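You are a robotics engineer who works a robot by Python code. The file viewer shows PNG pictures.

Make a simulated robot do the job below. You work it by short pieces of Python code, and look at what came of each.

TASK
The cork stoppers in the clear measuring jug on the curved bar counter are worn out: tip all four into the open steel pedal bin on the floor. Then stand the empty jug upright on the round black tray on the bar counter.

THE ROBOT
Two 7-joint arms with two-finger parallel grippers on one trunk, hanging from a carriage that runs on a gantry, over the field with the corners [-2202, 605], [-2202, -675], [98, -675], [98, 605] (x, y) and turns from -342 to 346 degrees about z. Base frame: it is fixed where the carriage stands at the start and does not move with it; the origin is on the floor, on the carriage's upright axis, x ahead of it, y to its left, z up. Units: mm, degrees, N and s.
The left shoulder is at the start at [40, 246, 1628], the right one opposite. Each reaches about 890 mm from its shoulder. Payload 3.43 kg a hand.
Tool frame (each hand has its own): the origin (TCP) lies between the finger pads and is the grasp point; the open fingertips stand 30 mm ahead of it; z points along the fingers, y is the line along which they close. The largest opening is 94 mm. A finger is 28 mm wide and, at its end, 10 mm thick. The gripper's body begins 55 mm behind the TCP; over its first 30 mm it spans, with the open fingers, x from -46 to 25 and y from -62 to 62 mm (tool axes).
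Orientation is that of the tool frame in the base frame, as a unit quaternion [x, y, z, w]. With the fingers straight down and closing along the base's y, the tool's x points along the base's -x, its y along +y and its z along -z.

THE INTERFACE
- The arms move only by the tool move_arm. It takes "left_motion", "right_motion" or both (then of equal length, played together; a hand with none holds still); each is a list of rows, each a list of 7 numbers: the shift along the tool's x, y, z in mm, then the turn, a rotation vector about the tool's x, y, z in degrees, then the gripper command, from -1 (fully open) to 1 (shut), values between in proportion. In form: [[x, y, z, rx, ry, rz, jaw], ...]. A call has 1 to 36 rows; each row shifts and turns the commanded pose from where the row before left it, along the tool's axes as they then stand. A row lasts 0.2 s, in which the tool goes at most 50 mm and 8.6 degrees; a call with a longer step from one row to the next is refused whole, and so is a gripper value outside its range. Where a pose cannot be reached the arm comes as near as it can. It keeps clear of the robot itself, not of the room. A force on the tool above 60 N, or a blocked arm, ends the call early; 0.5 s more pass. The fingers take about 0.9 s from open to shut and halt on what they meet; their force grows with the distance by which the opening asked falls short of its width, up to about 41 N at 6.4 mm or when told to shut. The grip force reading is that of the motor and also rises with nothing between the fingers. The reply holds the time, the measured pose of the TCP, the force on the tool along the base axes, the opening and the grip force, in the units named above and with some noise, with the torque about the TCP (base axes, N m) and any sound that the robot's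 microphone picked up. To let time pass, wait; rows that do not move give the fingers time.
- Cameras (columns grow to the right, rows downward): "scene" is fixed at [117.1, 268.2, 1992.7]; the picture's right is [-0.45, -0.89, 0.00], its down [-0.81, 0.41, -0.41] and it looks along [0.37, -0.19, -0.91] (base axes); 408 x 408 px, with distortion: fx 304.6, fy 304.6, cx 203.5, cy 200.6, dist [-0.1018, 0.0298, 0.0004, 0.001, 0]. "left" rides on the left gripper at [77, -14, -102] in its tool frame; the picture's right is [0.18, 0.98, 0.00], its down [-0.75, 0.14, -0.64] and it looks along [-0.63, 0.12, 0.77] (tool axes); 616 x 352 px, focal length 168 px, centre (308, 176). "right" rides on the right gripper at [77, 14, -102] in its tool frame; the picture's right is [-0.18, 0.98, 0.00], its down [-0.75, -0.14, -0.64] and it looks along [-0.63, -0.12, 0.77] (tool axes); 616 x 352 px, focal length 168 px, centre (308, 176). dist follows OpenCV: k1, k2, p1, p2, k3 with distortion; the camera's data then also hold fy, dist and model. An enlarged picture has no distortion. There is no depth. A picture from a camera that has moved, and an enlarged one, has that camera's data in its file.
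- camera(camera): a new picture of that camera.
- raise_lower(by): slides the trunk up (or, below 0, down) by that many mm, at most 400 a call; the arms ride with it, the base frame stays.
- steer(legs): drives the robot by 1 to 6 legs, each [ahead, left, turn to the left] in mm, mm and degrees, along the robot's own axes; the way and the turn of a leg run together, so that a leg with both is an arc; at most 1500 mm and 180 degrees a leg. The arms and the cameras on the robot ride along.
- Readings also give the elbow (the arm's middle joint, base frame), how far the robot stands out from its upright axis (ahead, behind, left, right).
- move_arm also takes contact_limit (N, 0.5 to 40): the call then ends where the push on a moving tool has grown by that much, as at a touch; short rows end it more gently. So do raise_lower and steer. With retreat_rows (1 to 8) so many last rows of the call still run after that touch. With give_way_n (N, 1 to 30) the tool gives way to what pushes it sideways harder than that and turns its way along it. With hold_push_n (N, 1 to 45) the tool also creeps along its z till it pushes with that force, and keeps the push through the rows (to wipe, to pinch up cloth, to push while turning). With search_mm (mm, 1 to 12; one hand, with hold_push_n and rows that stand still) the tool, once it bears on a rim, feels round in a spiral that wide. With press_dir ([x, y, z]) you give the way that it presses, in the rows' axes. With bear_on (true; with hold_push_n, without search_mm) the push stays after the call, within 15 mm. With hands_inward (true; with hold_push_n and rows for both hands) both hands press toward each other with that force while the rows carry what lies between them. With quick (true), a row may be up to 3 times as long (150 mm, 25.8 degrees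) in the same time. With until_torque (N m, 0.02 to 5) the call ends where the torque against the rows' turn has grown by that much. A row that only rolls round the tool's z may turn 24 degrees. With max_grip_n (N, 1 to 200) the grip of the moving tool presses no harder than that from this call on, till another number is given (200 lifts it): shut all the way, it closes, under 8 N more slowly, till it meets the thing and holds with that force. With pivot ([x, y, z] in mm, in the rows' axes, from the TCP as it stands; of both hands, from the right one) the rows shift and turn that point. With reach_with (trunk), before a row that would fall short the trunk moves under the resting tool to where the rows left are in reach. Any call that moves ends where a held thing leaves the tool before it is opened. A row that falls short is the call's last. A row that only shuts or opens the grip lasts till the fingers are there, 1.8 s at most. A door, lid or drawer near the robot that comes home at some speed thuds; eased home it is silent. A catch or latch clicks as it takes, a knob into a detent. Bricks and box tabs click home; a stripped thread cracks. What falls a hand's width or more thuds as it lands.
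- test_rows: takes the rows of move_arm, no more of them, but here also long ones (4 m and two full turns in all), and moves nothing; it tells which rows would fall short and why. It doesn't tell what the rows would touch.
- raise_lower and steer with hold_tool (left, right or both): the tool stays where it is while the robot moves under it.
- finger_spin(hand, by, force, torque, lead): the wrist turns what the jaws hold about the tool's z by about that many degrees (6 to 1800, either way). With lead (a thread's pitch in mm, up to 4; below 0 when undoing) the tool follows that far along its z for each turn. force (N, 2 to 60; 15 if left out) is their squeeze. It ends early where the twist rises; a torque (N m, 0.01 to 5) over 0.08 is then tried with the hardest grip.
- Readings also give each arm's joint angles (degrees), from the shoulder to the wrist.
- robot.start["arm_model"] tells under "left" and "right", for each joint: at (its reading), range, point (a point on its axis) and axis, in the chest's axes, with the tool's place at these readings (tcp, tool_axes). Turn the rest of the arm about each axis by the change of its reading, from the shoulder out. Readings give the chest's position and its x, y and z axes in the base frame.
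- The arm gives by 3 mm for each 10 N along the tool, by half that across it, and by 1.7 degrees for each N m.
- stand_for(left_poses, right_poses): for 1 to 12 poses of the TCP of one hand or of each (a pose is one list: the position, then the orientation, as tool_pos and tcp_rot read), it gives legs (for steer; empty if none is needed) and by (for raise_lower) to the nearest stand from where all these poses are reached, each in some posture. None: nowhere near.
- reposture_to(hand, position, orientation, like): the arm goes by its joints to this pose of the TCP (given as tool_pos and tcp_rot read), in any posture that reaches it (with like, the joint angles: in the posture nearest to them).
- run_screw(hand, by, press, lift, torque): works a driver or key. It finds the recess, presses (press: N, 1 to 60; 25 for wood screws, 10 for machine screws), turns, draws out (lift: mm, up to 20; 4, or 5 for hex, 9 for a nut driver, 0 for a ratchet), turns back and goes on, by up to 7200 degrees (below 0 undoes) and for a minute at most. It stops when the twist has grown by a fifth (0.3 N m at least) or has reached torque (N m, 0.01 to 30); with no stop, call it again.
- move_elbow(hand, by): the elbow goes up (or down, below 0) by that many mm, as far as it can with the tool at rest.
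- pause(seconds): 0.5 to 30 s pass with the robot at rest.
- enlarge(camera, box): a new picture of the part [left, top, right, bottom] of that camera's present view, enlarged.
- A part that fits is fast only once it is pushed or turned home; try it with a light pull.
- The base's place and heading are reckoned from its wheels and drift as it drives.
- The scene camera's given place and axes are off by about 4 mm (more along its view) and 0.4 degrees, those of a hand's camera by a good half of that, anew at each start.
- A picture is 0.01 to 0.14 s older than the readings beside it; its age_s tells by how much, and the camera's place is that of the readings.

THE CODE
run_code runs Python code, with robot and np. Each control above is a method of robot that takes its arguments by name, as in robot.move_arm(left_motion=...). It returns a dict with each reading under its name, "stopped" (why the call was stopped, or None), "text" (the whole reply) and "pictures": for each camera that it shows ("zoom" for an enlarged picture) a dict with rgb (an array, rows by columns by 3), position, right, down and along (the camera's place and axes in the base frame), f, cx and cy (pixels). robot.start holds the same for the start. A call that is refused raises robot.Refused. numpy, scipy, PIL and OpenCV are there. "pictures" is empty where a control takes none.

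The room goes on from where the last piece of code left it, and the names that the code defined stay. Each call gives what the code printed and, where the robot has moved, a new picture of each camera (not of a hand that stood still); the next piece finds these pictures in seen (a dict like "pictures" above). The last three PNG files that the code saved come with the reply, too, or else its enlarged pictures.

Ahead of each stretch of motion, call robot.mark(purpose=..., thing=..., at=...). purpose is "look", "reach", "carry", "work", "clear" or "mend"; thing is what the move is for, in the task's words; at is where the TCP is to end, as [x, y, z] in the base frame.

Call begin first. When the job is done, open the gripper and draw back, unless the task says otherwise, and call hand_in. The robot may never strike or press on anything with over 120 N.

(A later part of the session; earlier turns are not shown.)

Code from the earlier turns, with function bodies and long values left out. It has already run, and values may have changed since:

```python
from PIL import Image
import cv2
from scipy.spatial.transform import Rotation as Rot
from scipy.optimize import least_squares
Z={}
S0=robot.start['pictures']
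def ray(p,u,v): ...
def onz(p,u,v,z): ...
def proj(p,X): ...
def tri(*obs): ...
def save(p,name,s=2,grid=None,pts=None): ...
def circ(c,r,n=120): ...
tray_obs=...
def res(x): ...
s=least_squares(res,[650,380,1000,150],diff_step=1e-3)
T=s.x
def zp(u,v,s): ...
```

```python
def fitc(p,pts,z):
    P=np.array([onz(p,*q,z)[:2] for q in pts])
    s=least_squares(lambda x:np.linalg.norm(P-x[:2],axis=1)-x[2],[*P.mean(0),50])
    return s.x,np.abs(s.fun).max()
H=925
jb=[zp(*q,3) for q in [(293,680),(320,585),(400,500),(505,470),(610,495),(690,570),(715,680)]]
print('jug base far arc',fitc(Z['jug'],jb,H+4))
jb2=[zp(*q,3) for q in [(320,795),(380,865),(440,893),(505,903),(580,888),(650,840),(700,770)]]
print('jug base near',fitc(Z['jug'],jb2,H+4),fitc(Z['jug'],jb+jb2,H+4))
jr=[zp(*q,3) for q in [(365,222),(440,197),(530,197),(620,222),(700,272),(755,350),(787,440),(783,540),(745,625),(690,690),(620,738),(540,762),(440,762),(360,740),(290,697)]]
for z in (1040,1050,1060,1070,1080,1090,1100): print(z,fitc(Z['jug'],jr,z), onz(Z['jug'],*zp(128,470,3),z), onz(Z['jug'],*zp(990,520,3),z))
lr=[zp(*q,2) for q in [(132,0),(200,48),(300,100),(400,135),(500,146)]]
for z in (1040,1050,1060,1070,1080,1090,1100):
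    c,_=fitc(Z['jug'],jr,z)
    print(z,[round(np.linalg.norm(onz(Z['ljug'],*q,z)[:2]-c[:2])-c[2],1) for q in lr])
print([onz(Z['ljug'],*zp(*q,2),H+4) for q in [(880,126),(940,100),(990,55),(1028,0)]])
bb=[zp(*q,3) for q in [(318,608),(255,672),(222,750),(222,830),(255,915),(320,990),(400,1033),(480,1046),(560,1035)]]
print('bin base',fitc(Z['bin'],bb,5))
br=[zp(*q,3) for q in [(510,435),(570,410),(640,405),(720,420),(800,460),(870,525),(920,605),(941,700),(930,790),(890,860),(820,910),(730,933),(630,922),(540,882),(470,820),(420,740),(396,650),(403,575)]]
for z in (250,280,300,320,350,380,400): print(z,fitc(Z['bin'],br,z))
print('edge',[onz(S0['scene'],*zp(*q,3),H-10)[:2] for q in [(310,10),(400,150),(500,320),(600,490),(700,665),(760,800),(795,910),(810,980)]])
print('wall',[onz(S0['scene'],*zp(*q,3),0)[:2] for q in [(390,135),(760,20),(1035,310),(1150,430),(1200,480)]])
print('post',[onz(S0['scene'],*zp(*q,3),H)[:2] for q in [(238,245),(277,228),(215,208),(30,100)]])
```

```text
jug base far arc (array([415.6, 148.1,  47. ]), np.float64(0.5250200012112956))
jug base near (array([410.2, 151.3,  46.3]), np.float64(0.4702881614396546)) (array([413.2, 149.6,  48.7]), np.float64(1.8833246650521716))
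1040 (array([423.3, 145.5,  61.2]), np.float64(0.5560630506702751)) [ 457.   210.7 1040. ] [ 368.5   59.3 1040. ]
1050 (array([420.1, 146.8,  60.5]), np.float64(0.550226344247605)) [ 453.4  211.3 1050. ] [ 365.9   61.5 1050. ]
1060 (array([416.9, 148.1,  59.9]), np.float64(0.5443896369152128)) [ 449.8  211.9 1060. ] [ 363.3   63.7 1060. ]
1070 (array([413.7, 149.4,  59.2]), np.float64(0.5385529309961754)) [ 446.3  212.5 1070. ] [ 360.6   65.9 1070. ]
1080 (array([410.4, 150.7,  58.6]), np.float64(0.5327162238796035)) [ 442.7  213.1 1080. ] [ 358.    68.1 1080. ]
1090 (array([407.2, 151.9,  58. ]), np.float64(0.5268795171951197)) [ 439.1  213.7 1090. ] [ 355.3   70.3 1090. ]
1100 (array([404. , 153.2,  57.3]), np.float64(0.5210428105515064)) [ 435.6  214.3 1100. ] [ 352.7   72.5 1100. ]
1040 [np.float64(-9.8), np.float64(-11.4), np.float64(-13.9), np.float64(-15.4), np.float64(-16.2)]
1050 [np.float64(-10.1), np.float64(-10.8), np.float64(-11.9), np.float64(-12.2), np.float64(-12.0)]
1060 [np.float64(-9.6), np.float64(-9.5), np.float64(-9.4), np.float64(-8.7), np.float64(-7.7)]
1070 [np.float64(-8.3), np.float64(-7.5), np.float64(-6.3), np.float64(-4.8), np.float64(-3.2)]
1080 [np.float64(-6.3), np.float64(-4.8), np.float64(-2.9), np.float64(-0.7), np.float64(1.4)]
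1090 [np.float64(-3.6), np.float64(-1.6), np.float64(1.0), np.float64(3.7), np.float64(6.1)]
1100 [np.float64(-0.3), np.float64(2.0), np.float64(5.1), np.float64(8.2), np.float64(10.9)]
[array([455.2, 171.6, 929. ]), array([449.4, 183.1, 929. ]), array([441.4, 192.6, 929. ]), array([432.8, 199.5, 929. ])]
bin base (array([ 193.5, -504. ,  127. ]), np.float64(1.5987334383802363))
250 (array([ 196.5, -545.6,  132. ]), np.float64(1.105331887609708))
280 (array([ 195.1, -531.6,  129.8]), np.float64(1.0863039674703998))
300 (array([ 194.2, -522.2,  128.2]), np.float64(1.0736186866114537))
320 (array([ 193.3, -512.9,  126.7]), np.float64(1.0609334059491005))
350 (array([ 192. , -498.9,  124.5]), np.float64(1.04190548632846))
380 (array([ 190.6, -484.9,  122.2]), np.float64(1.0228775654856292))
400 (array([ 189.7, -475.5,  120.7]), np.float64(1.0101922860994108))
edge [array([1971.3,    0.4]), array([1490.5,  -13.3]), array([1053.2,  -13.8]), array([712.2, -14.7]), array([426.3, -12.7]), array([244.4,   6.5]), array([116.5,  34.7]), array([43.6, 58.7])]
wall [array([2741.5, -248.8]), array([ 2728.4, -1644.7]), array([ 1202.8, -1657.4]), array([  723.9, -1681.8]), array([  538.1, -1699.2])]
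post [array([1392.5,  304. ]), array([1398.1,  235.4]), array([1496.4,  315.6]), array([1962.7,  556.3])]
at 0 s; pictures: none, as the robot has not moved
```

```python
AM=robot.start['arm_model']
def fk(hand,q,full=False):
    m=AM[hand];R=np.eye(3);t=np.zeros(3);pts=[]
    for i in range(7):
        a=np.array(m['axis'][i]);a=a/np.linalg.norm(a);p=np.array(m['point'][i])
        pts.append(R@p+t)
        Ri=Rot.from_rotvec(a*np.radians(q[i]-m['at'][i])).as_matrix()
        t=R@(p-Ri@p)+t;R=R@Ri
    P=R@np.array(m['tcp'])+t;Rt=R@np.array(m['tool_axes']).T
    return (P,Rt,np.array(pts)) if full else (P,Rt)
def ik(hand,P,R,q0,w=0.02):
    rg=np.array(AM[hand]['range']);q0=np.clip(q0,rg[:,0]+3.01,rg[:,1]-3.01)
    mid=rg.mean(1);half=(rg[:,1]-rg[:,0])/2
    def f(q):
        p,r=fk(hand,q)
        return np.r_[p-P,200*Rot.from_matrix(r@R.T).as_rotvec(),w*(q-q0),1.0*((q-mid)/half)**3]
    s=least_squares(f,q0,bounds=(rg[:,0]+3,rg[:,1]-3),max_nfev=60)
    return s.x,np.linalg.norm(s.fun[:6])
def Rz(a): return Rot.from_euler('z',a,degrees=True).as_matrix()
def toolR(head,pitch):
    # fingers toward heading, pitched down by pitch, camera on the under side
    R0=np.array([[-1,0,0],[0,1,0],[0,0,-1.]]).T
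    return Rz(head)@Rot.from_euler('y',pitch-90,degrees=True).as_matrix()@R0
def tochest(P,R,stand):
    x,y,h,z=stand
    return Rz(-h)@(np.array(P)-[x,y,z]),Rz(-h)@R
def fromchest(P,stand):
    x,y,h,z=stand
    return (Rz(h)@np.array(P).T).T+[x,y,z]
print(toolR(0,90),toolR(0,0))
for z in (1050,1060,1065):
    print(z,[onz(Z['jug'],*zp(*q,3),z)[:2] for q in [(780,448),(930,455),(775,555),(935,567),(995,520)]])
print('hinge',onz(Z['bin'],*zp(455,500,3),340),'pedal',onz(Z['bin'],*zp(745,1010,3),25),'lid ends',onz(Z['bin'],*zp(682,165,3),500),onz(Z['bin'],*zp(345,615,3),440))
J=np.array([413,152,925.]);hd=61.5;al=30
e=np.array([np.cos(np.radians(hd)),np.sin(np.radians(hd)),0])
G=J-98*e+[0,0,100]
st0=(-0.5,-1.6,0,1628.5)
qg,err=ik('right',*tochest(G,toolR(hd,al),st0),np.array(AM['right']['at']))
print(G,qg,err,fromchest(fk('right',qg,True)[2],st0))
B=np.array([193,-504,340.])
def pourpose(beta,tilt,lip):
    b=np.array([np.cos(np.radians(beta)),np.sin(np.radians(beta)),0]);t=np.radians(tilt);up=np.array([0,0,1.])
    s=np.cos(t)*b-np.sin(t)*up;u=np.sin(t)*b+np.cos(t)*up
    L=np.array([B[0],B[1],0])+lip[0]*b+lip[1]*up
    return L-169*s-45*u,toolR(beta,al+tilt)
seq=[(0,(30,640)),(30,(0,530)),(60,(-25,440)),(90,(-40,400)),(115,(-40,390)),(135,(-35,390))]
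for stand in [(90,-450,0,1228),(90,-420,-15,1228),(90,-400,-30,1228),(90,-400,-30,1150),(90,-300,-45,1150),(90,-250,-60,1100)]:
    q=np.array([20,10,0,70,0,0,0.]);print(stand)
    for tilt,lip in seq:
        P,R=pourpose(-62,tilt,lip)
        q,err=ik('right',*tochest(P,R,stand),q)
        print('  ',tilt,P,q,round(err,1),fromchest(fk('right',q,True)[2][3],stand))
```

```text
[[-1.  0.  0.]
 [ 0.  1.  0.]
 [ 0.  0. -1.]] [[-0.  0.  1.]
 [ 0.  1.  0.]
 [-1.  0. -0.]]
1050 [array([398.4,  92. ]), array([383.4,  65.7]), array([378.8, 103.3]), array([362.2,  76. ]), array([365.5,  60.6])]
1060 [array([395.4,  93.9]), array([380.6,  67.9]), array([376. , 105.1]), array([359.6,  78. ]), array([362.8,  62.8])]
1065 [array([393.9,  94.8]), array([379.2,  68.9]), array([374.7, 105.9]), array([358.3,  79. ]), array([361.5,  63.9])]
hinge [ 301.7 -459.9  340. ] pedal [  34.  -575.5   25. ] lid ends [ 366.6 -568.3  500. ] [ 268.9 -342.7  440. ]
[ 366.2   65.9 1025. ] [ -7.5   1.1 -23.   73.4 -32.2 -11.5 -16.4] 0.01781056843509262 [[  39.5 -174.8 1628.5]
 [  39.5 -247.8 1628.5]
 [  26.3 -249.7 1527.8]
 [  24.  -242.  1288.7]
 [ 248.7 -141.5 1145.5]
 [ 287.7  -78.7 1120. ]
 [ 310.5  -36.9 1092.5]]
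(90, -450, 0, 1228)
   0 [ 127.7 -381.3  595. ] [-36.2 -20.  -56.4  55.7  81.   -5.9  54.4] 105.7 [ -38.7 -555.8  968. ]
   30 [ 113.7 -354.9  575.5] [  -3.4  -20.  -113.6   41.3   54.1  -91.5  118.5] 0.1 [  99.4 -553.3  920.8]
   60 [ 123.3 -372.9  563.9] [-12.2   4.1 -82.1  78.2  34.  -69.1 111.7] 0.0 [  62.4 -689.7  894.6]
   90 [ 153.1 -428.9  569. ] [-23.6  13.  -39.2  89.4 -38.6 -49.5 135. ] 0.0 [  18.2 -753.3  911.8]
   115 [ 188.6 -495.7  562.2] [ -9.5  19.1 -33.2  69.3 -68.2 -14.3 141.3] 0.0 [ 102.3 -790.5  902.3]
   135 [ 217.7 -550.5  541.3] [ 22.   16.6 -94.3  31.7 -55.6  56.7 145.3] 0.1 [ 252.8 -762.9  917.8]
(90, -420, -15, 1228)
   0 [ 127.7 -381.3  595. ] [-37.9 -20.  -55.1  51.4  81.    5.4  48. ] 73.2 [ -68.9 -487.3  972.8]
   30 [ 113.7 -354.9  575.5] [ -14.   -20.  -107.    35.2   80.4  -69.8   80.2] 0.2 [  21.7 -507.5  931.3]
   60 [ 123.3 -372.9  563.9] [-22.    3.2 -73.   79.7  46.8 -61.9  75.6] 0.0 [ -46.9 -626.5  909.4]
   90 [ 153.1 -428.9  569. ] [-39.1 -15.  -11.2  90.8 -13.2 -72.9  61.7] 0.0 [ -86.2 -530.9  955.8]
   115 [ 188.6 -495.7  562.2] [ -5.8 -20.   40.8  53.2 -81.  -94.   92. ] 8.4 [  81.1 -572.4  901.9]
   135 [ 217.7 -550.5  541.3] [ 11.5  -6.1  51.4  18.5 -43.1 -99.7  54.2] 0.0 [ 151.9 -679.6  899.3]
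(90, -400, -30, 1228)
   0 [ 127.7 -381.3  595. ] [-37.1 -20.  -55.7  44.5  81.   13.6  44.6] 43.9 [ -77.7 -425.5  970.5]
   30 [ 113.7 -354.9  575.5] [-38.5 -19.9 -55.4  53.1  71.2  -7.7  37.9] 0.0 [ -83.9 -422.9  974.6]
   60 [ 123.3 -372.9  563.9] [-37.1  -6.3 -52.   80.9  51.3 -47.3  33.3] 0.0 [-128.7 -486.6  950. ]
   90 [ 153.1 -428.9  569. ] [-35.2 -17.4 -18.4  87.5  23.6 -78.8  20.7] 0.0 [ -82.  -457.3  949.1]
   115 [ 188.6 -495.7  562.2] [  -6.1  -20.    -2.    56.6   62.  -103.5  -26. ] 2.3 [  57.9 -530.7  908.5]
   135 [ 217.7 -550.5  541.3] [ 20.7  -9.5  30.8  10.4   0.5 -97.2  18.4] 5.2 [ 146.5 -670.6  922.5]
(90, -400, -30, 1150)
   0 [ 127.7 -381.3  595. ] [-48.2 -20.  -53.5  62.4  81.   24.4  31.8] 25.4 [-118.  -403.   929.9]
   30 [ 113.7 -354.9  575.5] [-51.2 -17.8 -55.7  76.2  73.2  -3.1  21. ] 0.0 [-137.  -405.1  939. ]
   60 [ 123.3 -372.9  563.9] [-45.6  -9.7 -53.   95.7  67.5 -46.   11.3] 0.0 [-150.4 -451.2  906. ]
   90 [ 153.1 -428.9  569. ] [-35.1  -8.8 -35.7 101.3  54.8 -90.5   7.4] 0.0 [-110.8 -487.8  863.6]
   115 [ 188.6 -495.7  562.2] [ -22.7  -20.    -5.4   88.4   24.7 -112.    11.2] 11.0 [ -20.4 -483.5  845.3]
   135 [ 217.7 -550.5  541.3] [  27.1  -14.6   10.7    5.    76.4 -112.   -49. ] 6.8 [ 195.  -653.   870.9]
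(90, -300, -45, 1150)
   0 [ 127.7 -381.3  595. ] [-55.5 -12.6 -39.6  84.3  52.2  30.    6.7] 0.0 [-170.3 -255.9  945.3]
   30 [ 113.7 -354.9  575.5] [-54.9  -6.4 -47.   98.2  57.   -9.7   0.7] 0.0 [-197.7 -275.   940.4]
   60 [ 123.3 -372.9  563.9] [-43.2  -6.6 -43.9 105.   66.4 -54.2 -12.6] 0.0 [-163.1 -309.3  891.3]
   90 [ 153.1 -428.9  569. ] [ -21.2    0.5  -37.9   98.7   52.2 -105.     2. ] 0.0 [-114.5 -420.5  825. ]
   115 [ 188.6 -495.7  562.2] [ -10.1  -18.2    0.6   77.8    0.1 -112.    21.9] 37.8 [   0.8 -409.6  827.6]
   135 [ 217.7 -550.5  541.3] [  30.6   -8.6   27.1    8.7  -22.  -112.    39.5] 0.1 [ 108.7 -614.8  874.2]
(90, -250, -60, 1100)
   0 [ 127.7 -381.3  595. ] [-54.4   2.  -46.9 103.7  46.1  15.1  -6.8] 0.0 [-225.3 -174.1  884.9]
   30 [ 113.7 -354.9  575.5] [-52.6   1.8 -51.  113.6  56.7 -21.3 -16.3] 0.0 [-220.1 -177.5  878.4]
   60 [ 123.3 -372.9  563.9] [-43.  -19.6 -38.2 112.   81.  -51.5 -56.4] 0.1 [ -86.5 -172.8  854.5]
   90 [ 153.1 -428.9  569. ] [ -20.3   -5.8  -27.2  103.7    0.5 -112.    29. ] 10.3 [-106.5 -305.1  775.7]
   115 [ 188.6 -495.7  562.2] [  -0.9  -17.2  -10.2   71.3   -0.  -112.    21. ] 76.2 [   1.  -377.4  777.6]
   135 [ 217.7 -550.5  541.3] [  40.   -16.6    9.6    5.     0.  -112.    19.5] 23.0 [  92.8 -563.8  869.8]
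at 0 s; pictures: none, as the robot has not moved
```

```python
import time
# fast numpy FK/IK
def rod(a,t):
    K=np.array([[0,-a[2],a[1]],[a[2],0,-a[0]],[-a[1],a[0],0]]);return np.eye(3)+np.sin(t)*K+(1-np.cos(t))*K@K
MM={h:dict(ax=[np.array(a)/np.linalg.norm(a) for a in AM[h]['axis']],pt=np.array(AM[h]['point']),at=np.array(AM[h]['at']),tcp=np.array(AM[h]['tcp']),Rt=Rot.from_matrix(np.array(AM[h]['tool_axes']).T).as_matrix(),rg=np.array(AM[h]['range'])) for h in AM}
def fk2(h,q):
    m=MM[h];R=np.eye(3);t=np.zeros(3);pts=[];axs=[]
    for i in range(7):
        p=m['pt'][i];pts.append(R@p+t);axs.append(R@m['ax'][i])
        Ri=rod(m['ax'][i],np.radians(q[i]-m['at'][i]));t=R@(p-Ri@p)+t;R=R@Ri
    return R@m['tcp']+t,R@m['Rt'],np.array(pts),np.array(axs)
def ik2(h,P,R,q,it=25):
    rg=MM[h]['rg'];mid=rg.mean(1);half=(rg[:,1]-rg[:,0])/2;q=np.array(q,float)
    for k in range(it):
        p,r,pts,axs=fk2(h,q)
        e=np.r_[P-p,200*Rot.from_matrix(R@r.T).as_rotvec()]
        Jm=np.vstack([np.cross(axs,p-pts).T,200*axs.T])*np.pi/180
        Ji=Jm.T@np.linalg.inv(Jm@Jm.T+0.05*np.eye(6))
        g=-12*((q-mid)/half)**5 if k<it-5 else np.zeros(7)
        dq=Ji@e+(np.eye(7)-Ji@Jm)@g
        dq*=min(1,15/np.abs(dq).max());q=np.clip(q+dq,rg[:,0],rg[:,1])
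    p,r,pts,axs=fk2(h,q)
    return q,np.linalg.norm(np.r_[P-p,200*Rot.from_matrix(R@r.T).as_rotvec()]),np.minimum(q-rg[:,0],rg[:,1]-q).min()
seq=[(60,(-20,440)),(75,(-30,415)),(90,(-40,400)),(105,(-40,395)),(120,(-40,390)),(135,(-35,390))]
t0=time.time();out=[]
for beta in (-67,113):
  for psi in (20,0,-20,-40):
    for x in (-250,-130,-10,90):
      for y in (-350,-450,-550):
        for zc in (1228,1130):
            stand=(x,y,psi,zc)
            if max(np.linalg.norm(fromchest([40,-246,0],stand)-(pourpose(beta,t,l)[0]-190*pourpose(beta,t,l)[1][:,2])) for t,l in seq)>690: continue
            q=np.array([0,10,0,70,0,-70,60. if beta<0 else -100.]);ms=[];qs=[]
            for tilt,lip in seq:
                q,err,m=ik2('right',*tochest(*pourpose(beta,tilt,lip),stand),q,20);ms.append(m-err);qs.append(q)
                if err>5: break
            out.append((min(ms),beta,stand,np.abs(np.diff(qs,axis=0)).sum() if len(qs)>1 else 0,qs))
print(time.time()-t0,len(out))
out.sort(key=lambda o:-o[0])
for o in out[:25]: print(round(o[0],1),o[1],o[2],round(o[3]),o[4][0],o[4][-1])
```

```text
3.463228702545166 62
17.5 -67 (90, -450, 20, 1130) 564 [ -0.3   9.3 -95.5  98.5  59.2 -88.6 123.2] [-25.5  34.5 -23.9  79.6 -65.9  24.2 145.9]
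17.5 -67 (90, -350, 20, 1228) 564 [-35.5   7.6 -51.7  92.2  43.3 -55.4  97.4] [  2.9  30.2 -72.7  29.2 -59.   66.1 130.2]
16.0 -67 (90, -550, 20, 1130) 498 [ -2.1  -7.  -87.5  81.3  54.1 -87.  120.5] [-22.5  21.7 -21.4  79.5 -67.   10.9 148.2]
15.6 -67 (90, -450, 20, 1228) 509 [-23.1  -2.1 -62.6  78.7  48.1 -60.7 103.2] [ -1.7  23.5 -47.5  34.6 -68.4  41.2 126.5]
11.1 -67 (-10, -350, 20, 1228) 677 [-30.5   5.9 -40.2  94.5  34.8 -62.8  93.4] [ 14.6  28.6 -89.2  22.  -45.6  79.7 148.5]
10.5 -67 (-10, -450, 20, 1228) 599 [-18.   -1.7 -52.   81.5  40.4 -66.3  99.4] [ 14.7  23.1 -72.5  25.3 -59.2  61.9 140.5]
9.9 -67 (90, -350, 0, 1228) 664 [-28.9  10.2 -59.4  90.8  42.4 -60.1  86.5] [  21.8   22.  -102.1   25.4  -54.2   71.6  141.1]
9.3 -67 (-10, -550, 20, 1228) 541 [ -7.4 -13.7 -56.5  63.1  36.2 -66.3 109.6] [ 15.4  14.5 -61.8  24.1 -60.6  48.9 141.4]
9.0 -67 (90, -350, 20, 1130) 599 [ -4.6  22.2 -98.4 109.2  75.  -82.  110. ] [-25.2  45.9 -30.6  73.9 -64.9  39.1 140. ]
8.8 -67 (90, -450, 0, 1228) 598 [-20.   -1.5 -70.8  75.8  46.4 -62.7  93.6] [ 18.2  16.1 -83.   27.4 -63.5  52.5 136.5]
7.6 -67 (90, -550, 20, 1228) 455 [-13.2 -15.4 -66.6  60.   42.4 -62.4 114.3] [ -2.   12.1 -31.2  32.4 -71.   22.3 124.3]
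6.7 -67 (90, -550, 0, 1130) 597 [ -3.4  -9.5 -94.6  77.8  47.8 -86.4 113.8] [ -3.1  21.5 -41.7  71.5 -71.8   9.9 151.5]
6.5 -67 (90, -550, -20, 1228) 525 [-16.  -16.5 -84.5  52.2  39.1 -61.5  95.9] [  9.  -14.3  39.4  14.6 -40.2 -84.5  58.4]
6.1 -67 (90, -550, 0, 1228) 539 [-13.8 -16.9 -75.9  54.7  39.9 -62.  106.4] [ 16.5   6.  -74.5  23.3 -62.7  42.1 137.9]
3.6 113 (-130, -350, -20, 1130) 391 [   6.8   -0.7  -11.7   81.2  -19.   -88.  -102.4] [  27.3  -17.5 -114.4   38.1  -12.7 -111.4  -23. ]
-6.0 -67 (-10, -450, 20, 1130) 326 [ -4.3  11.5 -74.8 101.2  49.2 -88.4 113. ] [-39.1 -23.    8.  110.9 -56.4 -72.5 120.3]
-6.1 -67 (90, -450, -20, 1228) 406 [-17.7  -0.5 -78.5  74.1  44.  -64.4  83.8] [ -1.8 -15.1  33.5  41.5 -84.  -85.4 101.7]
-6.9 -67 (-10, -450, 0, 1228) 366 [-12.6  -4.  -62.1  74.6  36.9 -68.   93.6] [  3.3   1.    9.7  38.1 -84.  -42.8 120.6]
-9.8 113 (-130, -350, 0, 1130) 354 [  -7.8   -1.2   11.    97.1  -20.8  -89.2 -103.2] [  27.1   15.5  -92.3   79.2   -6.2 -115.   -27.3]
-10.4 -67 (-130, -350, 0, 1130) 194 [ -7.5   8.2 -50.  100.1  27.3 -88.9  90.2] [-15.7 -23.    2.1  99.5  26.2 -97.8  34.6]
-11.0 113 (90, -350, 0, 1130) 508 [-43.6  -4.8  15.8 120.8 -31.2 -75.5 -97.3] [  17.8   31.7 -105.8  108.    -0.3 -115.   -12.7]
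-13.0 -67 (90, -450, -40, 1130) 377 [   1.3    6.3 -106.8   95.7   37.9  -89.1   95.8] [ -20.   -20.9  -13.2   82.5   29.5 -115.    11.4]
-13.8 -67 (-10, -450, 0, 1130) 243 [ -1.6   5.7 -79.7  95.2  41.  -89.1 105.7] [-38.5 -23.  -10.9 106.9  -5.7 -83.6  69.1]
-14.7 113 (-10, -450, 0, 1130) 306 [-26.9   7.  -12.5 112.9  -5.2 -85.1 -93.5] [  18.5   16.4  -91.6   93.7   -3.2 -115.   -24.8]
-17.5 113 (-10, -350, -40, 1130) 433 [   1.1   -0.1  -25.8   88.   -21.1  -88.9 -106.2] [  21.9  -16.5 -126.3   50.9  -27.6 -115.    -8.5]
at 0 s; pictures: none, as the robot has not moved
```

```python
up=np.array([0,0,1.])
def u2(a): return np.array([np.cos(np.radians(a)),np.sin(np.radians(a)),0])
def jugpose(beta,delta,tilt,lip,Bc=None):
    Bc=B if Bc is None else Bc
    Rj=rod(u2(beta+90),np.radians(tilt))@Rz(beta-delta)
    lr=59+12*max(0,1-abs(delta)/40)
    L=np.array([Bc[0],Bc[1],0])+lip[0]*u2(beta)+lip[1]*up
    return L-Rj@(lr*u2(delta)+145*up),Rj
def tool_of(O,Rj,al=30): return O+Rj@np.array([-98,0,100.]),Rj@toolR(0,al)
def d_counter(P):
    P=np.atleast_2d(P);ed=-18+np.maximum(450-P[:,0],0)**2/2200
    dy=ed-P[:,1];dz=P[:,2]-927
    return np.where((dy>0)&(dz>0),np.hypot(dy,dz),np.maximum(dy,dz))
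def d_bin(P,Bc=None):
    Bc=B if Bc is None else Bc
    P=np.atleast_2d(P);r=np.linalg.norm(P[:,:2]-Bc[:2],axis=1)-128;dz=P[:,2]-342
    d1=np.where((r>0)&(dz>0),np.hypot(r,dz),np.maximum(r,dz))
    n=u2(23);c=Bc+125*n+130*up;a=(P-c)@n;rr=np.linalg.norm(P-c-np.outer(a,n),axis=1)
    d2=np.hypot(np.maximum(np.abs(a)-12,0),np.maximum(rr-130,0))
    return d1,d2
def armpts(h,q,stand):
    p,r,pts,_=fk2(h,q)
    S=[pts[1],(pts[1]+pts[3])/2,pts[3],(pts[3]+pts[4])/2,pts[4],pts[5],pts[6],p+r@[-10,35,-75],p+r@[-10,-35,-75],p+r@[77,0,-102],p]
    return fromchest(np.array(S),stand),np.array([85,60,70,50,55,55,50,45,45,35,35.])
jp=np.vstack([circ([0,0,0],48,8),circ([0,0,145],60,8)])
seq=[(45,(-10,480)),(60,(-20,450)),(75,(-30,420)),(90,(-40,400)),(105,(-40,395)),(120,(-40,390)),(135,(-35,390))]
t0=time.time();out=[]
for hand,other,sy in (('right','left',-246),('left','right',246)):
 for beta,delta in [(113,0),(135,0),(-67,0),(-85,0),(113,30),(130,30),(113,50),(90,50),(-67,-30),(-67,-50),(-45,-50),(90,90),(-45,-90)]:
  JP=[jugpose(beta,delta,t,l) for t,l in seq];TP=[tool_of(*j) for j in JP]
  cj=min(d_bin(O+jp@Rj.T)[1].min() for O,Rj in JP)
  for psi in (40,20,0,-20,-40,-65):
    for x in (-400,-280,-160,-40,90):
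      for y in (-150,-300,-430,-550,-660):
        for zc in (1228,1100):
            stand=(x,y,psi,zc)
            sh=fromchest([40,sy,0],stand)
            if max(np.linalg.norm(sh-(P-190*R[:,2])) for P,R in TP)>680: continue
            S,rad=armpts(other,MM[other]['at'],stand)
            co=min((d_counter(S)-rad).min(),(np.minimum(*d_bin(S))-rad).min())
            if co<60: continue
            q=np.array([0,10,0,70,0,-70,0.]);ms=[];qs=[];cl=[]
            for P,R in TP:
                q,err,m=ik2(hand,*tochest(P,R,stand),q,18);ms.append(m-err);qs.append(q)
                if err>5: break
                S,rad=armpts(hand,q,stand);cl.append(min((d_counter(S)-rad).min(),(np.minimum(*d_bin(S))-rad).min()))
            if len(cl)==len(TP): out.append((min(ms),hand,beta,delta,stand,np.abs(np.diff(qs,axis=0)).sum(),min(cl),cj,co,qs))
    if time.time()-t0>200: break
print(time.time()-t0,len(out))
import collections
gr=collections.defaultdict(list)
for o in out:
    if o[6]>25: gr[o[1:4]].append(o)
for k,v in gr.items():
    v.sort(key=lambda o:-(min(o[0],25)-o[5]/25))
    for o in v[:3]: print(k,round(o[0],1),o[4],round(o[5]),[round(x) for x in o[6:9]],o[9][0].round(),o[9][-1].round())
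```

```text
47.138670206069946 401
('right', 113, 0) -3.2 (-160, -300, -20, 1100) 432 [34, 53, 86] [ 30.  -4.  21.  52. -70. -96. -77.] [  34.   -7. -108.   54.  -20. -115.  -20.]
('right', 135, 0) 9.6 (-280, -430, 0, 1100) 418 [27, 10, 63] [ 49.   3.   2.  20. -47. -76. -94.] [  39.  -10. -110.   45.  -18. -105.  -25.]
('right', 135, 0) 8.1 (-400, -550, 40, 1100) 397 [27, 10, 76] [ 36.  28.  30.  29. -63. -76. -74.] [  38.    9.  -79.   40.  -18. -107.  -25.]
('right', 135, 0) 3.7 (-160, -430, -20, 1100) 412 [27, 10, 125] [ 39. -10.  -9.  34. -63. -82. -79.] [  32.  -19. -124.   50.  -26. -111.  -17.]
('right', -85, 0) 1.8 (-400, -550, 40, 1100) 407 [30, 21, 76] [ 43.  -8. -13.  30.  51. -81.  90.] [  39.    3.  102.   47.   17. -107.   26.]
('right', -85, 0) 0.6 (90, -430, -20, 1228) 739 [30, 21, 164] [-19. -22. -71.  47.  70. -52.  77.] [ 22.  12. -90.  23. -60.  57. 141.]
('right', 113, 30) 12.4 (-40, -300, -65, 1100) 482 [117, 55, 138] [ 29.  -4. -31.  53. -72. -49. -61.] [  -5.    5.  -88.   63.   65.    8. -132.]
('right', 113, 30) 13.1 (90, -300, -40, 1100) 501 [117, 55, 105] [ -5.  35. -17. 101. -71. -31. -40.] [ -34.   11.  -55.   74.   68.   30. -131.]
('right', 113, 30) 15.3 (-40, -430, -65, 1100) 559 [117, 55, 122] [ 15.  -3. -42.  73. -69. -53. -50.] [ -19.   -8.  -83.   47.   69.   24. -134.]
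('right', 130, 30) 21.3 (90, -300, -40, 1228) 489 [90, 26, 129] [ 11.  23. -31.  62. -61. -27. -74.] [ -18.   -2.  -36.   27.   47.   63. -124.]
('right', 130, 30) 19.1 (-160, -300, -40, 1100) 471 [90, 26, 87] [ 44.  -4. -20.  25. -63. -45. -79.] [   5.    7.  -85.   61.   64.   -0. -124.]
('right', 130, 30) 18.2 (90, -300, -65, 1228) 479 [90, 26, 253] [ 34.  -4. -41.  20. -59. -31. -98.] [  -8.    5.  -68.   28.   46.   51. -120.]
('right', 113, 50) 25.0 (-40, -300, -65, 1100) 360 [99, 53, 138] [ 19.   9. -38.  68. -59. -26. -55.] [  -3.   12.  -80.   61.   48.   29. -118.]
('right', 113, 50) 25.5 (-40, -300, -40, 1100) 369 [99, 53, 126] [ -3.  27. -20.  91. -51. -23. -45.] [ -18.   11.  -60.   63.   58.   33. -117.]
('right', 113, 50) 24.8 (90, -300, -40, 1100) 373 [99, 53, 105] [-23.  35.  -8. 102. -51. -14. -49.] [ -32.   17.  -51.   67.   59.   46. -113.]
('right', 90, 50) 24.8 (90, -150, -65, 1100) 351 [99, 54, 68] [  7.  27. -17.  77. -59. -18. -49.] [ -14.   18.  -57.   67.   51.   31. -115.]
('right', 90, 50) 24.7 (-40, -150, -65, 1100) 365 [99, 54, 80] [ 19.  15. -28.  66. -51. -24. -49.] [  -1.    2.  -67.   49.   58.   24. -112.]
('right', 90, 50) 23.1 (90, -300, -65, 1100) 384 [99, 54, 155] [-14.  30. -22. 101. -45. -24. -47.] [ -25.    9.  -60.   62.   61.   41. -118.]
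('right', -67, -30) 13.9 (90, -550, -20, 1100) 481 [117, 55, 134] [-48.  -9. -73.  77.  63. -11.  35.] [-10.  26. -48.  79. -59.  17. 133.]
('right', -67, -30) 15.7 (-40, -430, -20, 1100) 558 [117, 55, 184] [-36.  -1. -64.  99.  58. -32.  26.] [ 14.  27. -54.  62. -68.  33. 136.]
('right', -67, -30) 13.9 (90, -550, -40, 1100) 525 [117, 55, 132] [-52.   1. -72.  86.  52. -13.  21.] [  7.  20. -65.  70. -67.  18. 134.]
('right', -67, -50) 18.8 (-400, -550, 40, 1100) 413 [99, 53, 76] [-12.  -4. -17.  92.  37. -37.  53.] [ -1.  22.   7.  38. -60.  46. 122.]
('right', -67, -50) 17.6 (-40, -550, -20, 1100) 388 [99, 53, 144] [-44.  -5. -58.  87.  33. -10.  25.] [ -4.  16. -47.  62. -54.  32. 120.]
('right', -67, -50) 19.0 (-40, -550, -40, 1100) 424 [99, 53, 122] [-47.  -1. -56.  90.  20. -16.  13.] [ 11.   7. -64.  47. -62.  33. 118.]
('right', -45, -50) 20.9 (-160, -550, 0, 1100) 463 [99, 54, 122] [-37.  -2. -40. 100.  14. -29.  26.] [ 24.  15. -62.  35. -62.  55. 122.]
('right', -45, -50) 18.5 (-280, -660, 40, 1100) 409 [99, 54, 123] [-22.  -4. -30.  97.  33. -32.  45.] [  3.  22. -14.  43. -61.  46. 122.]
('right', -45, -50) 18.6 (-40, -660, -20, 1100) 447 [99, 54, 136] [-41.  -4. -60.  85.  22. -19.  15.] [ 18.  -2. -71.  35. -61.  40. 119.]
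('left', 113, 0) 9.5 (-40, -550, -40, 1228) 558 [34, 53, 542] [ -1. -13. -22.  66.  71. -75. 109.] [-28.   7.  11.  37. -63.  50. 127.]
('left', 113, 0) 11.1 (-40, -660, -20, 1228) 627 [34, 53, 541] [ -4. -10. -31.  69.  72. -75.  96.] [-15.  24. -17.  28. -63.  60. 133.]
('left', 113, 0) 4.3 (-40, -300, -65, 1100) 458 [34, 53, 445] [  22.   -1.  -36.   65.   69. -111.  141.] [-49. -14.  -3.  94.  -8.  29. 162.]
('left', 135, 0) 14.7 (-280, -550, -65, 1228) 541 [27, 10, 764] [  14.   38.  -11.   41.  -69.  -43. -109.] [ -25.    9.  -15.   29.   62.   49. -113.]
('left', 135, 0) 12.1 (-280, -430, -65, 1228) 556 [27, 10, 708] [  35.   25.   -7.   14.  -51.  -55. -131.] [ -16.   14.  -46.   34.   71.   18. -110.]
('left', 135, 0) 4.8 (90, -150, -65, 1100) 438 [27, 10, 283] [ 45. -12. -13.  24. -54. -78. -90.] [  35.  -18. -127.   54.  -28. -109.  -17.]
('left', -85, 0) 3.5 (-160, -660, -65, 1228) 433 [30, 21, 752] [-58.   0.  46.  77. -49.  -9. -28.] [  -6.   13.  -20.   46.   12. -111.  -20.]
('left', 113, 30) 14.3 (-400, -660, -20, 1100) 443 [117, 55, 502] [ 28.  -9. -23.  48.  62. -62.  79.] [ -4.   4.  38.  59. -61.  11. 134.]
('left', 113, 30) 13.7 (90, -660, 40, 1100) 484 [117, 55, 243] [-41.  -9. -63.  92.  70. -21.  41.] [-23.  35. -31.  84. -48.  33. 139.]
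('left', 113, 30) 11.2 (-400, -550, -40, 1100) 461 [117, 55, 586] [ 27.  -4. -15.  49.  73. -65.  79.] [-16.  -7.  44.  74. -48.  17. 140.]
('left', 130, 30) 13.2 (-400, -660, -20, 1100) 423 [90, 26, 502] [ 45. -10. -21.  19.  47. -63. 110.] [-10.  -7.  34.  72. -40.  14. 139.]
('left', 130, 30) 9.5 (-400, -550, -40, 1100) 411 [90, 26, 586] [ 42.  -4.  -7.  24.  63. -63. 101.] [-20. -14.  32.  81. -20.  21. 148.]
('left', 130, 30) 11.5 (-280, -660, -40, 1228) 465 [90, 26, 709] [ 15.  -9.  10.  47.  62. -44.  93.] [-15.   2.  39.  29. -44.  56. 127.]
('left', 113, 50) 17.0 (-400, -660, -40, 1100) 401 [99, 53, 671] [  0.  -6.  -2.  81.  63. -39.  62.] [-21.  -5.  41.  67. -34.  39. 134.]
('left', 113, 50) 13.7 (90, -660, 20, 1100) 380 [99, 53, 302] [-52.  -8. -49.  92.  53.   3.  50.] [-40.  28. -37.  75.   0.  59. 141.]
('left', 113, 50) 12.9 (-400, -550, -40, 1100) 386 [99, 53, 586] [ 15. -10. -10.  61.  70. -38.  69.] [-19.  -8.  24.  70. -14.  37. 139.]
('left', 90, 50) 20.5 (-40, -660, 40, 1100) 408 [99, 54, 227] [-45.  -1. -43. 101.  21. -19.  24.] [  3.  22. -45.  57. -60.  41. 121.]
('left', 90, 50) 18.8 (-40, -660, 20, 1100) 395 [99, 54, 268] [-47.  -3. -42. 101.  32. -12.  34.] [-17.  29. -30.  70. -45.  46. 127.]
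('left', 90, 50) 18.9 (-400, -660, -40, 1100) 414 [99, 54, 671] [-20.  -4.  -1.  99.  40. -38.  60.] [-18.  18.  33.  46. -60.  49. 123.]
at 0 s; pictures: none, as the robot has not moved
```

```python
seq=[(0,(45,620)),(22,(25,550)),(45,(0,490)),(60,(-15,455)),(75,(-25,425)),(90,(-35,405)),(105,(-35,395)),(120,(-35,390)),(135,(-30,390))]
t0=time.time();out=[];hand,other,sy='right','left',-246
for beta,delta in [(113,60),(100,60),(85,60),(100,45),(113,45),(100,75)]:
  JP=[jugpose(beta,delta,t,l,B-12*u2(23)) for t,l in seq];TP=[tool_of(*j) for j in JP]
  cj=min(d_bin(O+jp@Rj.T)[1].min() for O,Rj in JP);cb=min(d_bin(O+jp@Rj.T)[0].min() for O,Rj in JP)
  for psi in (-15,-25,-35,-45):
    for x in (-200,-130,-60,10):
      for y in (-280,-340,-400):
        for zc in (1150,1100):
            stand=(x,y,psi,zc)
            sh=fromchest([40,sy,0],stand)
            if max(np.linalg.norm(sh-(P-190*R[:,2])) for P,R in TP)>675: continue
            S,rad=armpts(other,MM[other]['at'],stand)
            co=min((d_counter(S)-rad).min(),(np.minimum(*d_bin(S))-rad).min())
            if co<90: continue
            q=qg.copy();ms=[];qs=[q];cl=[]
            for P,R in TP:
                q,err,m=ik2(hand,*tochest(P,R,stand),q,18);ms.append(m-err);qs.append(q)
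                if err>5: break
                S,rad=armpts(hand,q,stand);cl.append(min((d_counter(S)-rad).min(),(np.minimum(*d_bin(S))-rad).min()))
            if len(cl)==len(TP): out.append((min(ms),hand,beta,delta,stand,np.abs(np.diff(qs,axis=0)).sum(),min(cl),cj,cb,co,qs))
print(time.time()-t0,len(out))
gr=collections.defaultdict(list)
for o in out: gr[o[1:4]].append(o)
for k,v in gr.items():
    v.sort(key=lambda o:-(min(o[0],25)-o[5]/25))
    for o in v[:4]: print(k,round(o[0],1),o[4],round(o[5]),[round(x) for x in o[6:10]],o[10][1].round(),o[10][-1].round())
```

```text
19.00261950492859 168
('right', 113, 60) 25.1 (10, -340, -35, 1100) 592 [86, 67, 49, 137] [-16.  41. -21. 100. -58.   7.  -2.] [ -26.    8.  -50.   56.   59.   54. -107.]
('right', 113, 60) 24.2 (-60, -340, -35, 1100) 576 [86, 67, 49, 152] [ -4.  35. -26.  94. -60.   3.   1.] [ -19.    5.  -54.   53.   58.   48. -109.]
('right', 113, 60) 23.3 (10, -280, -35, 1150) 569 [86, 67, 49, 91] [ -5.  41. -27.  81. -61.  16. -10.] [ -18.    2.  -34.   35.   50.   69. -104.]
('right', 113, 60) 23.9 (10, -400, -45, 1100) 591 [86, 67, 49, 139] [ -7.  35. -33. 100. -60.  -1.  -2.] [ -23.    7.  -60.   52.   58.   54. -111.]
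('right', 100, 60) 25.3 (10, -280, -45, 1100) 580 [86, 63, 49, 116] [-11.  39. -21.  97. -58.   7.   0.] [ -23.    7.  -49.   56.   59.   50. -108.]
('right', 100, 60) 24.4 (-60, -280, -45, 1100) 576 [86, 63, 49, 130] [ -1.  32. -25.  91. -60.   2.   2.] [ -16.    2.  -53.   50.   59.   46. -109.]
('right', 100, 60) 23.5 (10, -340, -45, 1100) 604 [86, 63, 49, 164] [-18.  36. -21. 103. -55.   1.  -1.] [ -26.    0.  -48.   50.   59.   57. -110.]
('right', 100, 60) 22.1 (-60, -280, -35, 1100) 597 [86, 63, 49, 93] [-15.  35. -14.  97. -55.   3.   3.] [ -20.   -1.  -42.   51.   60.   49. -108.]
('right', 85, 60) 14.0 (10, -280, -45, 1100) 640 [85, 63, 49, 116] [-28.  33. -10. 105. -49.   1.   0.] [ -26.   -9.  -33.   48.   60.   60. -110.]
('right', 85, 60) 7.5 (-60, -280, -45, 1100) 634 [85, 63, 49, 130] [-18.  27. -15. 101. -49.  -6.   2.] [ -18.  -16.  -31.   40.   57.   60. -115.]
('right', 85, 60) 6.4 (10, -340, -45, 1100) 672 [85, 63, 49, 164] [-34.  30. -13. 109. -43.  -3.  -4.] [ -28.  -17.  -25.   41.   55.   72. -116.]
('right', 85, 60) 4.6 (-60, -280, -35, 1100) 663 [85, 63, 49, 93] [-30.  27.  -7. 106. -44.  -3.   2.] [ -20.  -18.  -21.   42.   58.   64. -113.]
('right', 100, 45) 18.0 (10, -340, -45, 1100) 719 [110, 64, 47, 164] [  2.  39. -36.  93. -64.   7.  -2.] [ -29.   -3.  -52.   57.   66.   42. -121.]
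('right', 100, 45) 17.6 (10, -280, -45, 1100) 714 [110, 64, 47, 116] [ 10.  41. -38.  85. -66.  14.  -4.] [ -25.    5.  -54.   64.   65.   34. -120.]
('right', 100, 45) 17.0 (10, -280, -45, 1150) 709 [110, 64, 47, 128] [ 12.  36. -42.  72. -67.  15. -13.] [ -20.   -6.  -42.   41.   63.   49. -113.]
('right', 100, 45) 16.8 (-60, -280, -35, 1100) 711 [110, 64, 47, 93] [  4.  40. -29.  86. -63.  12.  -1.] [ -22.   -4.  -47.   58.   67.   34. -120.]
('right', 113, 45) 18.0 (10, -340, -35, 1150) 706 [110, 65, 47, 148] [  8.  38. -42.  78. -66.  14. -13.] [ -25.   -5.  -42.   42.   62.   53. -113.]
('right', 113, 45) 17.8 (10, -340, -25, 1100) 703 [110, 65, 47, 105] [-12.  48. -24.  97. -61.  14.  -5.] [ -34.    0.  -43.   63.   66.   45. -118.]
('right', 113, 45) 18.2 (10, -340, -35, 1100) 713 [110, 65, 47, 137] [  5.  44. -38.  90. -66.  13.  -5.] [ -29.    7.  -54.   64.   65.   39. -120.]
('right', 113, 45) 18.3 (10, -400, -35, 1100) 723 [110, 65, 47, 160] [ -1.  40. -37.  96. -63.   6.  -3.] [ -32.   -2.  -52.   56.   66.   46. -121.]
('right', 100, 75) 26.8 (10, -280, -45, 1100) 563 [60, 67, 49, 116] [-28.  32. -10. 105. -49.   0.   0.] [ -17.    4.  -37.   41.   46.   74. -101.]
('right', 100, 75) 21.7 (-60, -280, -45, 1100) 539 [60, 67, 49, 130] [-18.  26. -15. 101. -49.  -6.   2.] [ -11.   -1.  -40.   36.   44.   70. -105.]
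('right', 100, 75) 21.9 (10, -340, -45, 1100) 581 [60, 67, 49, 164] [-34.  29. -14. 109. -43.  -4.  -3.] [ -20.   -1.  -37.   38.   46.   78. -106.]
('right', 100, 75) 20.1 (-60, -280, -35, 1100) 574 [60, 67, 49, 93] [-29.  27.  -7. 106. -44.  -3.   2.] [ -15.   -3.  -29.   37.   46.   73. -103.]
at 0 s; pictures: none, as the robot has not moved
```

```python
from scipy.spatial.transform import Slerp
from scipy.interpolate import CubicSpline, PchipInterpolator
last=robot.start
def pose(r,h='right'): return np.array(r[h+'_tool_pos'],float),Rot.from_quat(r[h+'_tcp_rot']).as_matrix()
def rows_of(P0,R0,poses,jaw):
    rows=[];jaw=np.broadcast_to(jaw,(len(poses),))
    for (P,R),j in zip(poses,jaw):
        rows.append([*(R0.T@(P-P0)),*np.degrees(Rot.from_matrix(R0.T@R).as_rotvec()),j]);P0,R0=P,R
    return [[round(float(x),3) for x in r] for r in rows]
def stats(rows):
    a=np.array(rows);return len(a),np.linalg.norm(a[:,:3],axis=1).max().round(1),np.linalg.norm(a[:,3:6],axis=1).max().round(1)
def ease(n,a=0.3):
    t=np.linspace(0,1,2001);v=np.minimum(1,np.minimum(t,1-t)/a+0.08);s=np.cumsum(v);s=(s-s[0])/(s[-1]-s[0])
    return np.interp(np.arange(1,n+1)/n,t,s)
def bez(pts,s):
    pts=[np.array(p,float) for p in pts]
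    while len(pts)>1: pts=[(1-s)*a+s*b for a,b in zip(pts[:-1],pts[1:])]
    return pts[0]
def slerp(R0,R1,s): return R0@Rot.from_rotvec(np.clip(s,0,1)*Rot.from_matrix(R0.T@R1).as_rotvec()).as_matrix()
def jawof(w): return 1-2*w/94
def rel(P,R,stand,cur=st0):
    p,r=tochest(P,R,stand);return fromchest(p,cur),Rz(cur[2])@r
Rg=toolR(hd,30);P0,R0=pose(last)
stP=(-50,-330,-37,1100);beta,delta=108,60
path=[(G-80*Rg[:,2],Rg),(G,Rg),(G+[0,0,50],Rg)]
path+=[rel(*tool_of(*jugpose(beta,delta,t,l,B-12*u2(23))),stP) for t,l in seq]
path+=[path[-3],path[-5],path[-7],path[3]]
for stT in [(90,250,35,1500)]:
    Tc=np.array([846,378,932.])
    path+=[rel(*tool_of(Tc+[0,0,70],Rz(45)),stT),rel(*tool_of(Tc,Rz(45)),stT)]
for P,R in path: print(P,R[:,2].round(2)*100)
r=robot.test_rows(right_motion=rows_of(P0,R0,path,-1));print(r['text'])
```

```text
[ 333.2    5.  1065. ] [ 41.  76. -50.]
[ 366.2   65.9 1025. ] [ 41.  76. -50.]
[ 366.2   65.9 1075. ] [ 41.  76. -50.]
[ 295.2 -110.4 1103.5] [  8.  86. -50.]
[ 319.  -127.  1077.2] [ 25.  74. -63.]
[ 332.2 -136.3 1063. ] [ 47.  59. -66.]
[ 332.  -136.2 1054.5] [ 61.  49. -63.]
[ 322.6 -129.5 1046.2] [ 73.  40. -55.]
[ 309.1 -120.1 1041.5] [ 84.  33. -43.]
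[ 285.  -103.2 1039.5] [ 92.  27. -29.]
[ 260.   -85.7 1034.5] [ 96.  24. -13.]
[ 231.7  -65.9 1026.7] [97. 24.  5.]
[ 285.  -103.2 1039.5] [ 92.  27. -29.]
[ 322.6 -129.5 1046.2] [ 73.  40. -55.]
[ 332.2 -136.3 1063. ] [ 47.  59. -66.]
[ 295.2 -110.4 1103.5] [  8.  86. -50.]
[ 595.7 -347.4 1230.5] [ 85.  15. -50.]
[ 595.7 -347.4 1160.5] [ 85.  15. -50.]
every row is in reach
at 0 s; pictures: scene
```

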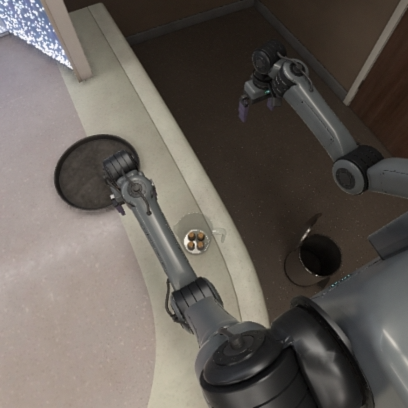

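```python
Pp=G-75*Rg[:,2]
ss=ease(16)
path=[(bez([P0,[440,-170,1200],Pp-90*Rg[:,2],Pp],s),slerp(R0,Rg,s)) for s in ss]
rows=rows_of(P0,R0,path,-1+(jawof(62)+1)*ss);print(stats(rows))
robot.mark(purpose='reach',thing='handle of the clear measuring jug',at=[float(x) for x in G])
last=robot.move_arm(right_motion=rows);print(last['text'])
```

```text
(16, np.float64(43.2), np.float64(7.0))
clock: 3.2
left_tool_pos: [536.7, 284.7, 1169.5]
left_tcp_rot: [0.0, 1.0, 0.0, 0.0]
left_force: [-0.3, -0.1, -0.4]
left_torque: [-0.01, 0.04, -0.01]
left_grip_width: 94.1
left_gripper_force: 0.1
left_joint angles: [18.5, 2.1, 2.1, 83.1, 6.3, -101.8, -8.8]
left_elbow: [177.6, 261.1, 1318.5]
right_tool_pos: [453.2, -136.4, 1188.5]
right_tcp_rot: [-0.161, 0.97, 0.093, 0.158]
right_force: [-0.1, -0.4, 0.3]
right_torque: [0.01, -0.01, -0.02]
right_grip_width: 81.0
right_gripper_force: 0.0
right_joint angles: [-2.6, -10.5, -9.6, 109.3, 33.3, -90.5, -44.6]
right_elbow: [57.2, -182.7, 1294.9]
right hand out of reach, approached as far as the arm can: row 7 (row 7: the arm would meet the robot's body; short by 39.0 mm and 7.0 degrees)
right joints allow a turn about the tool's z of: [250.0, 0.0]
trunk travel left (down, up): [-781.0, 0.0]
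robot x, y, heading: [-0.3, -2.4, 0.1]
stands out: [582.0, 94.0, 346.0, 313.0]
chest position: [-0.6, -1.6, 1628.3]
chest axes: [[1.0, 0.0, -0.0001], [0.0, 1.0, 0.0001], [0.0001, -0.0001, 1.0]]
at 3 s; pictures: scene, right
```

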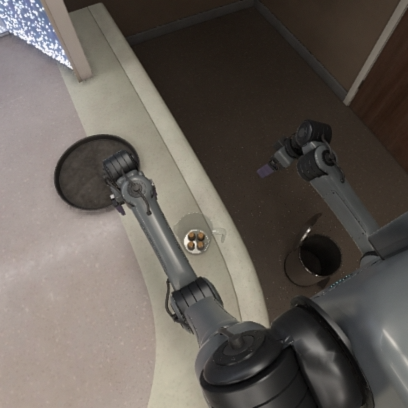

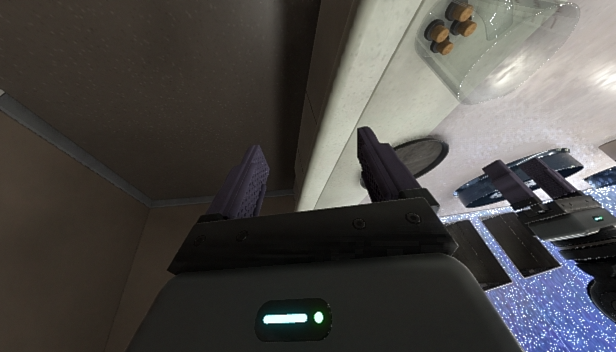

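```python
S1=dict(seen)
P1,R1=pose(last)
def tr(rows):
    t=robot.test_rows(right_motion=rows)['text'];return t
for name,ctrl,f in [('straight',[P1,Pp],lambda s:s),('bez',[P1,Pp-80*Rg[:,2],Pp],lambda s:s),('rotfirst',[P1,Pp-40*Rg[:,2],Pp],lambda s:s**0.7),('out',[P1,[430,-90,1110],Pp],lambda s:s)]:
    ss=ease(12)
    path=[(bez(ctrl,s),slerp(R1,Rg,f(s))) for s in ss]
    rows=rows_of(P1,R1,path+[(G,Rg),(G+[0,0,50],Rg)],0);print(name,stats(rows[:-2]),tr(rows))
Z['rjug']=robot.enlarge(camera='right', box=[400,0,600,115])['pictures']['zoom']
save(Z['rjug'],'a.png',2,pts=[(circ([413,152,925],48),(255,0,0)),(circ([413,152,1070],59),(255,0,0))])
```

```text
straight (12, np.float64(25.2), np.float64(6.2)) right hand would fall short: row 1, 2, 3, 4, 5, 6, 7, 8, 9, 10, 11, 12, 13, 14 (row 1: the arm would meet the robot's body; short by 5.0 mm and 1.0 degrees; another posture of the arm reaches the last pose; with reach_with the robot looks for a place from which the rows are in reach)
bez (12, np.float64(34.3), np.float64(6.2)) right hand would fall short: row 1, 2, 3, 4, 5, 6, 7, 8, 9, 10, 11, 12, 13, 14 (row 1: the arm would meet the robot's body; short by 8.0 mm and 1.0 degrees; another posture of the arm reaches the last pose; with reach_with the robot looks for a place from which the rows are in reach)
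rotfirst (12, np.float64(36.2), np.float64(6.8)) right hand would fall short: row 1, 2, 3, 4, 5, 6, 7, 8, 9, 10, 11, 12, 13, 14 (row 1: the arm would meet the robot's body; short by 9.0 mm and 4.0 degrees; another posture of the arm reaches the last pose; with reach_with the robot looks for a place from which the rows are in reach)
out (12, np.float64(28.5), np.float64(6.2)) right hand would fall short: row 1, 2, 3, 4, 5, 6, 7, 8, 9, 10, 11, 12, 13, 14 (row 1: the arm would meet the robot's body; short by 4.0 mm and 1.0 degrees; another posture of the arm reaches the last pose; with reach_with the robot looks for a place from which the rows are in reach)
at 3 s; pictures: scene, a.png
```

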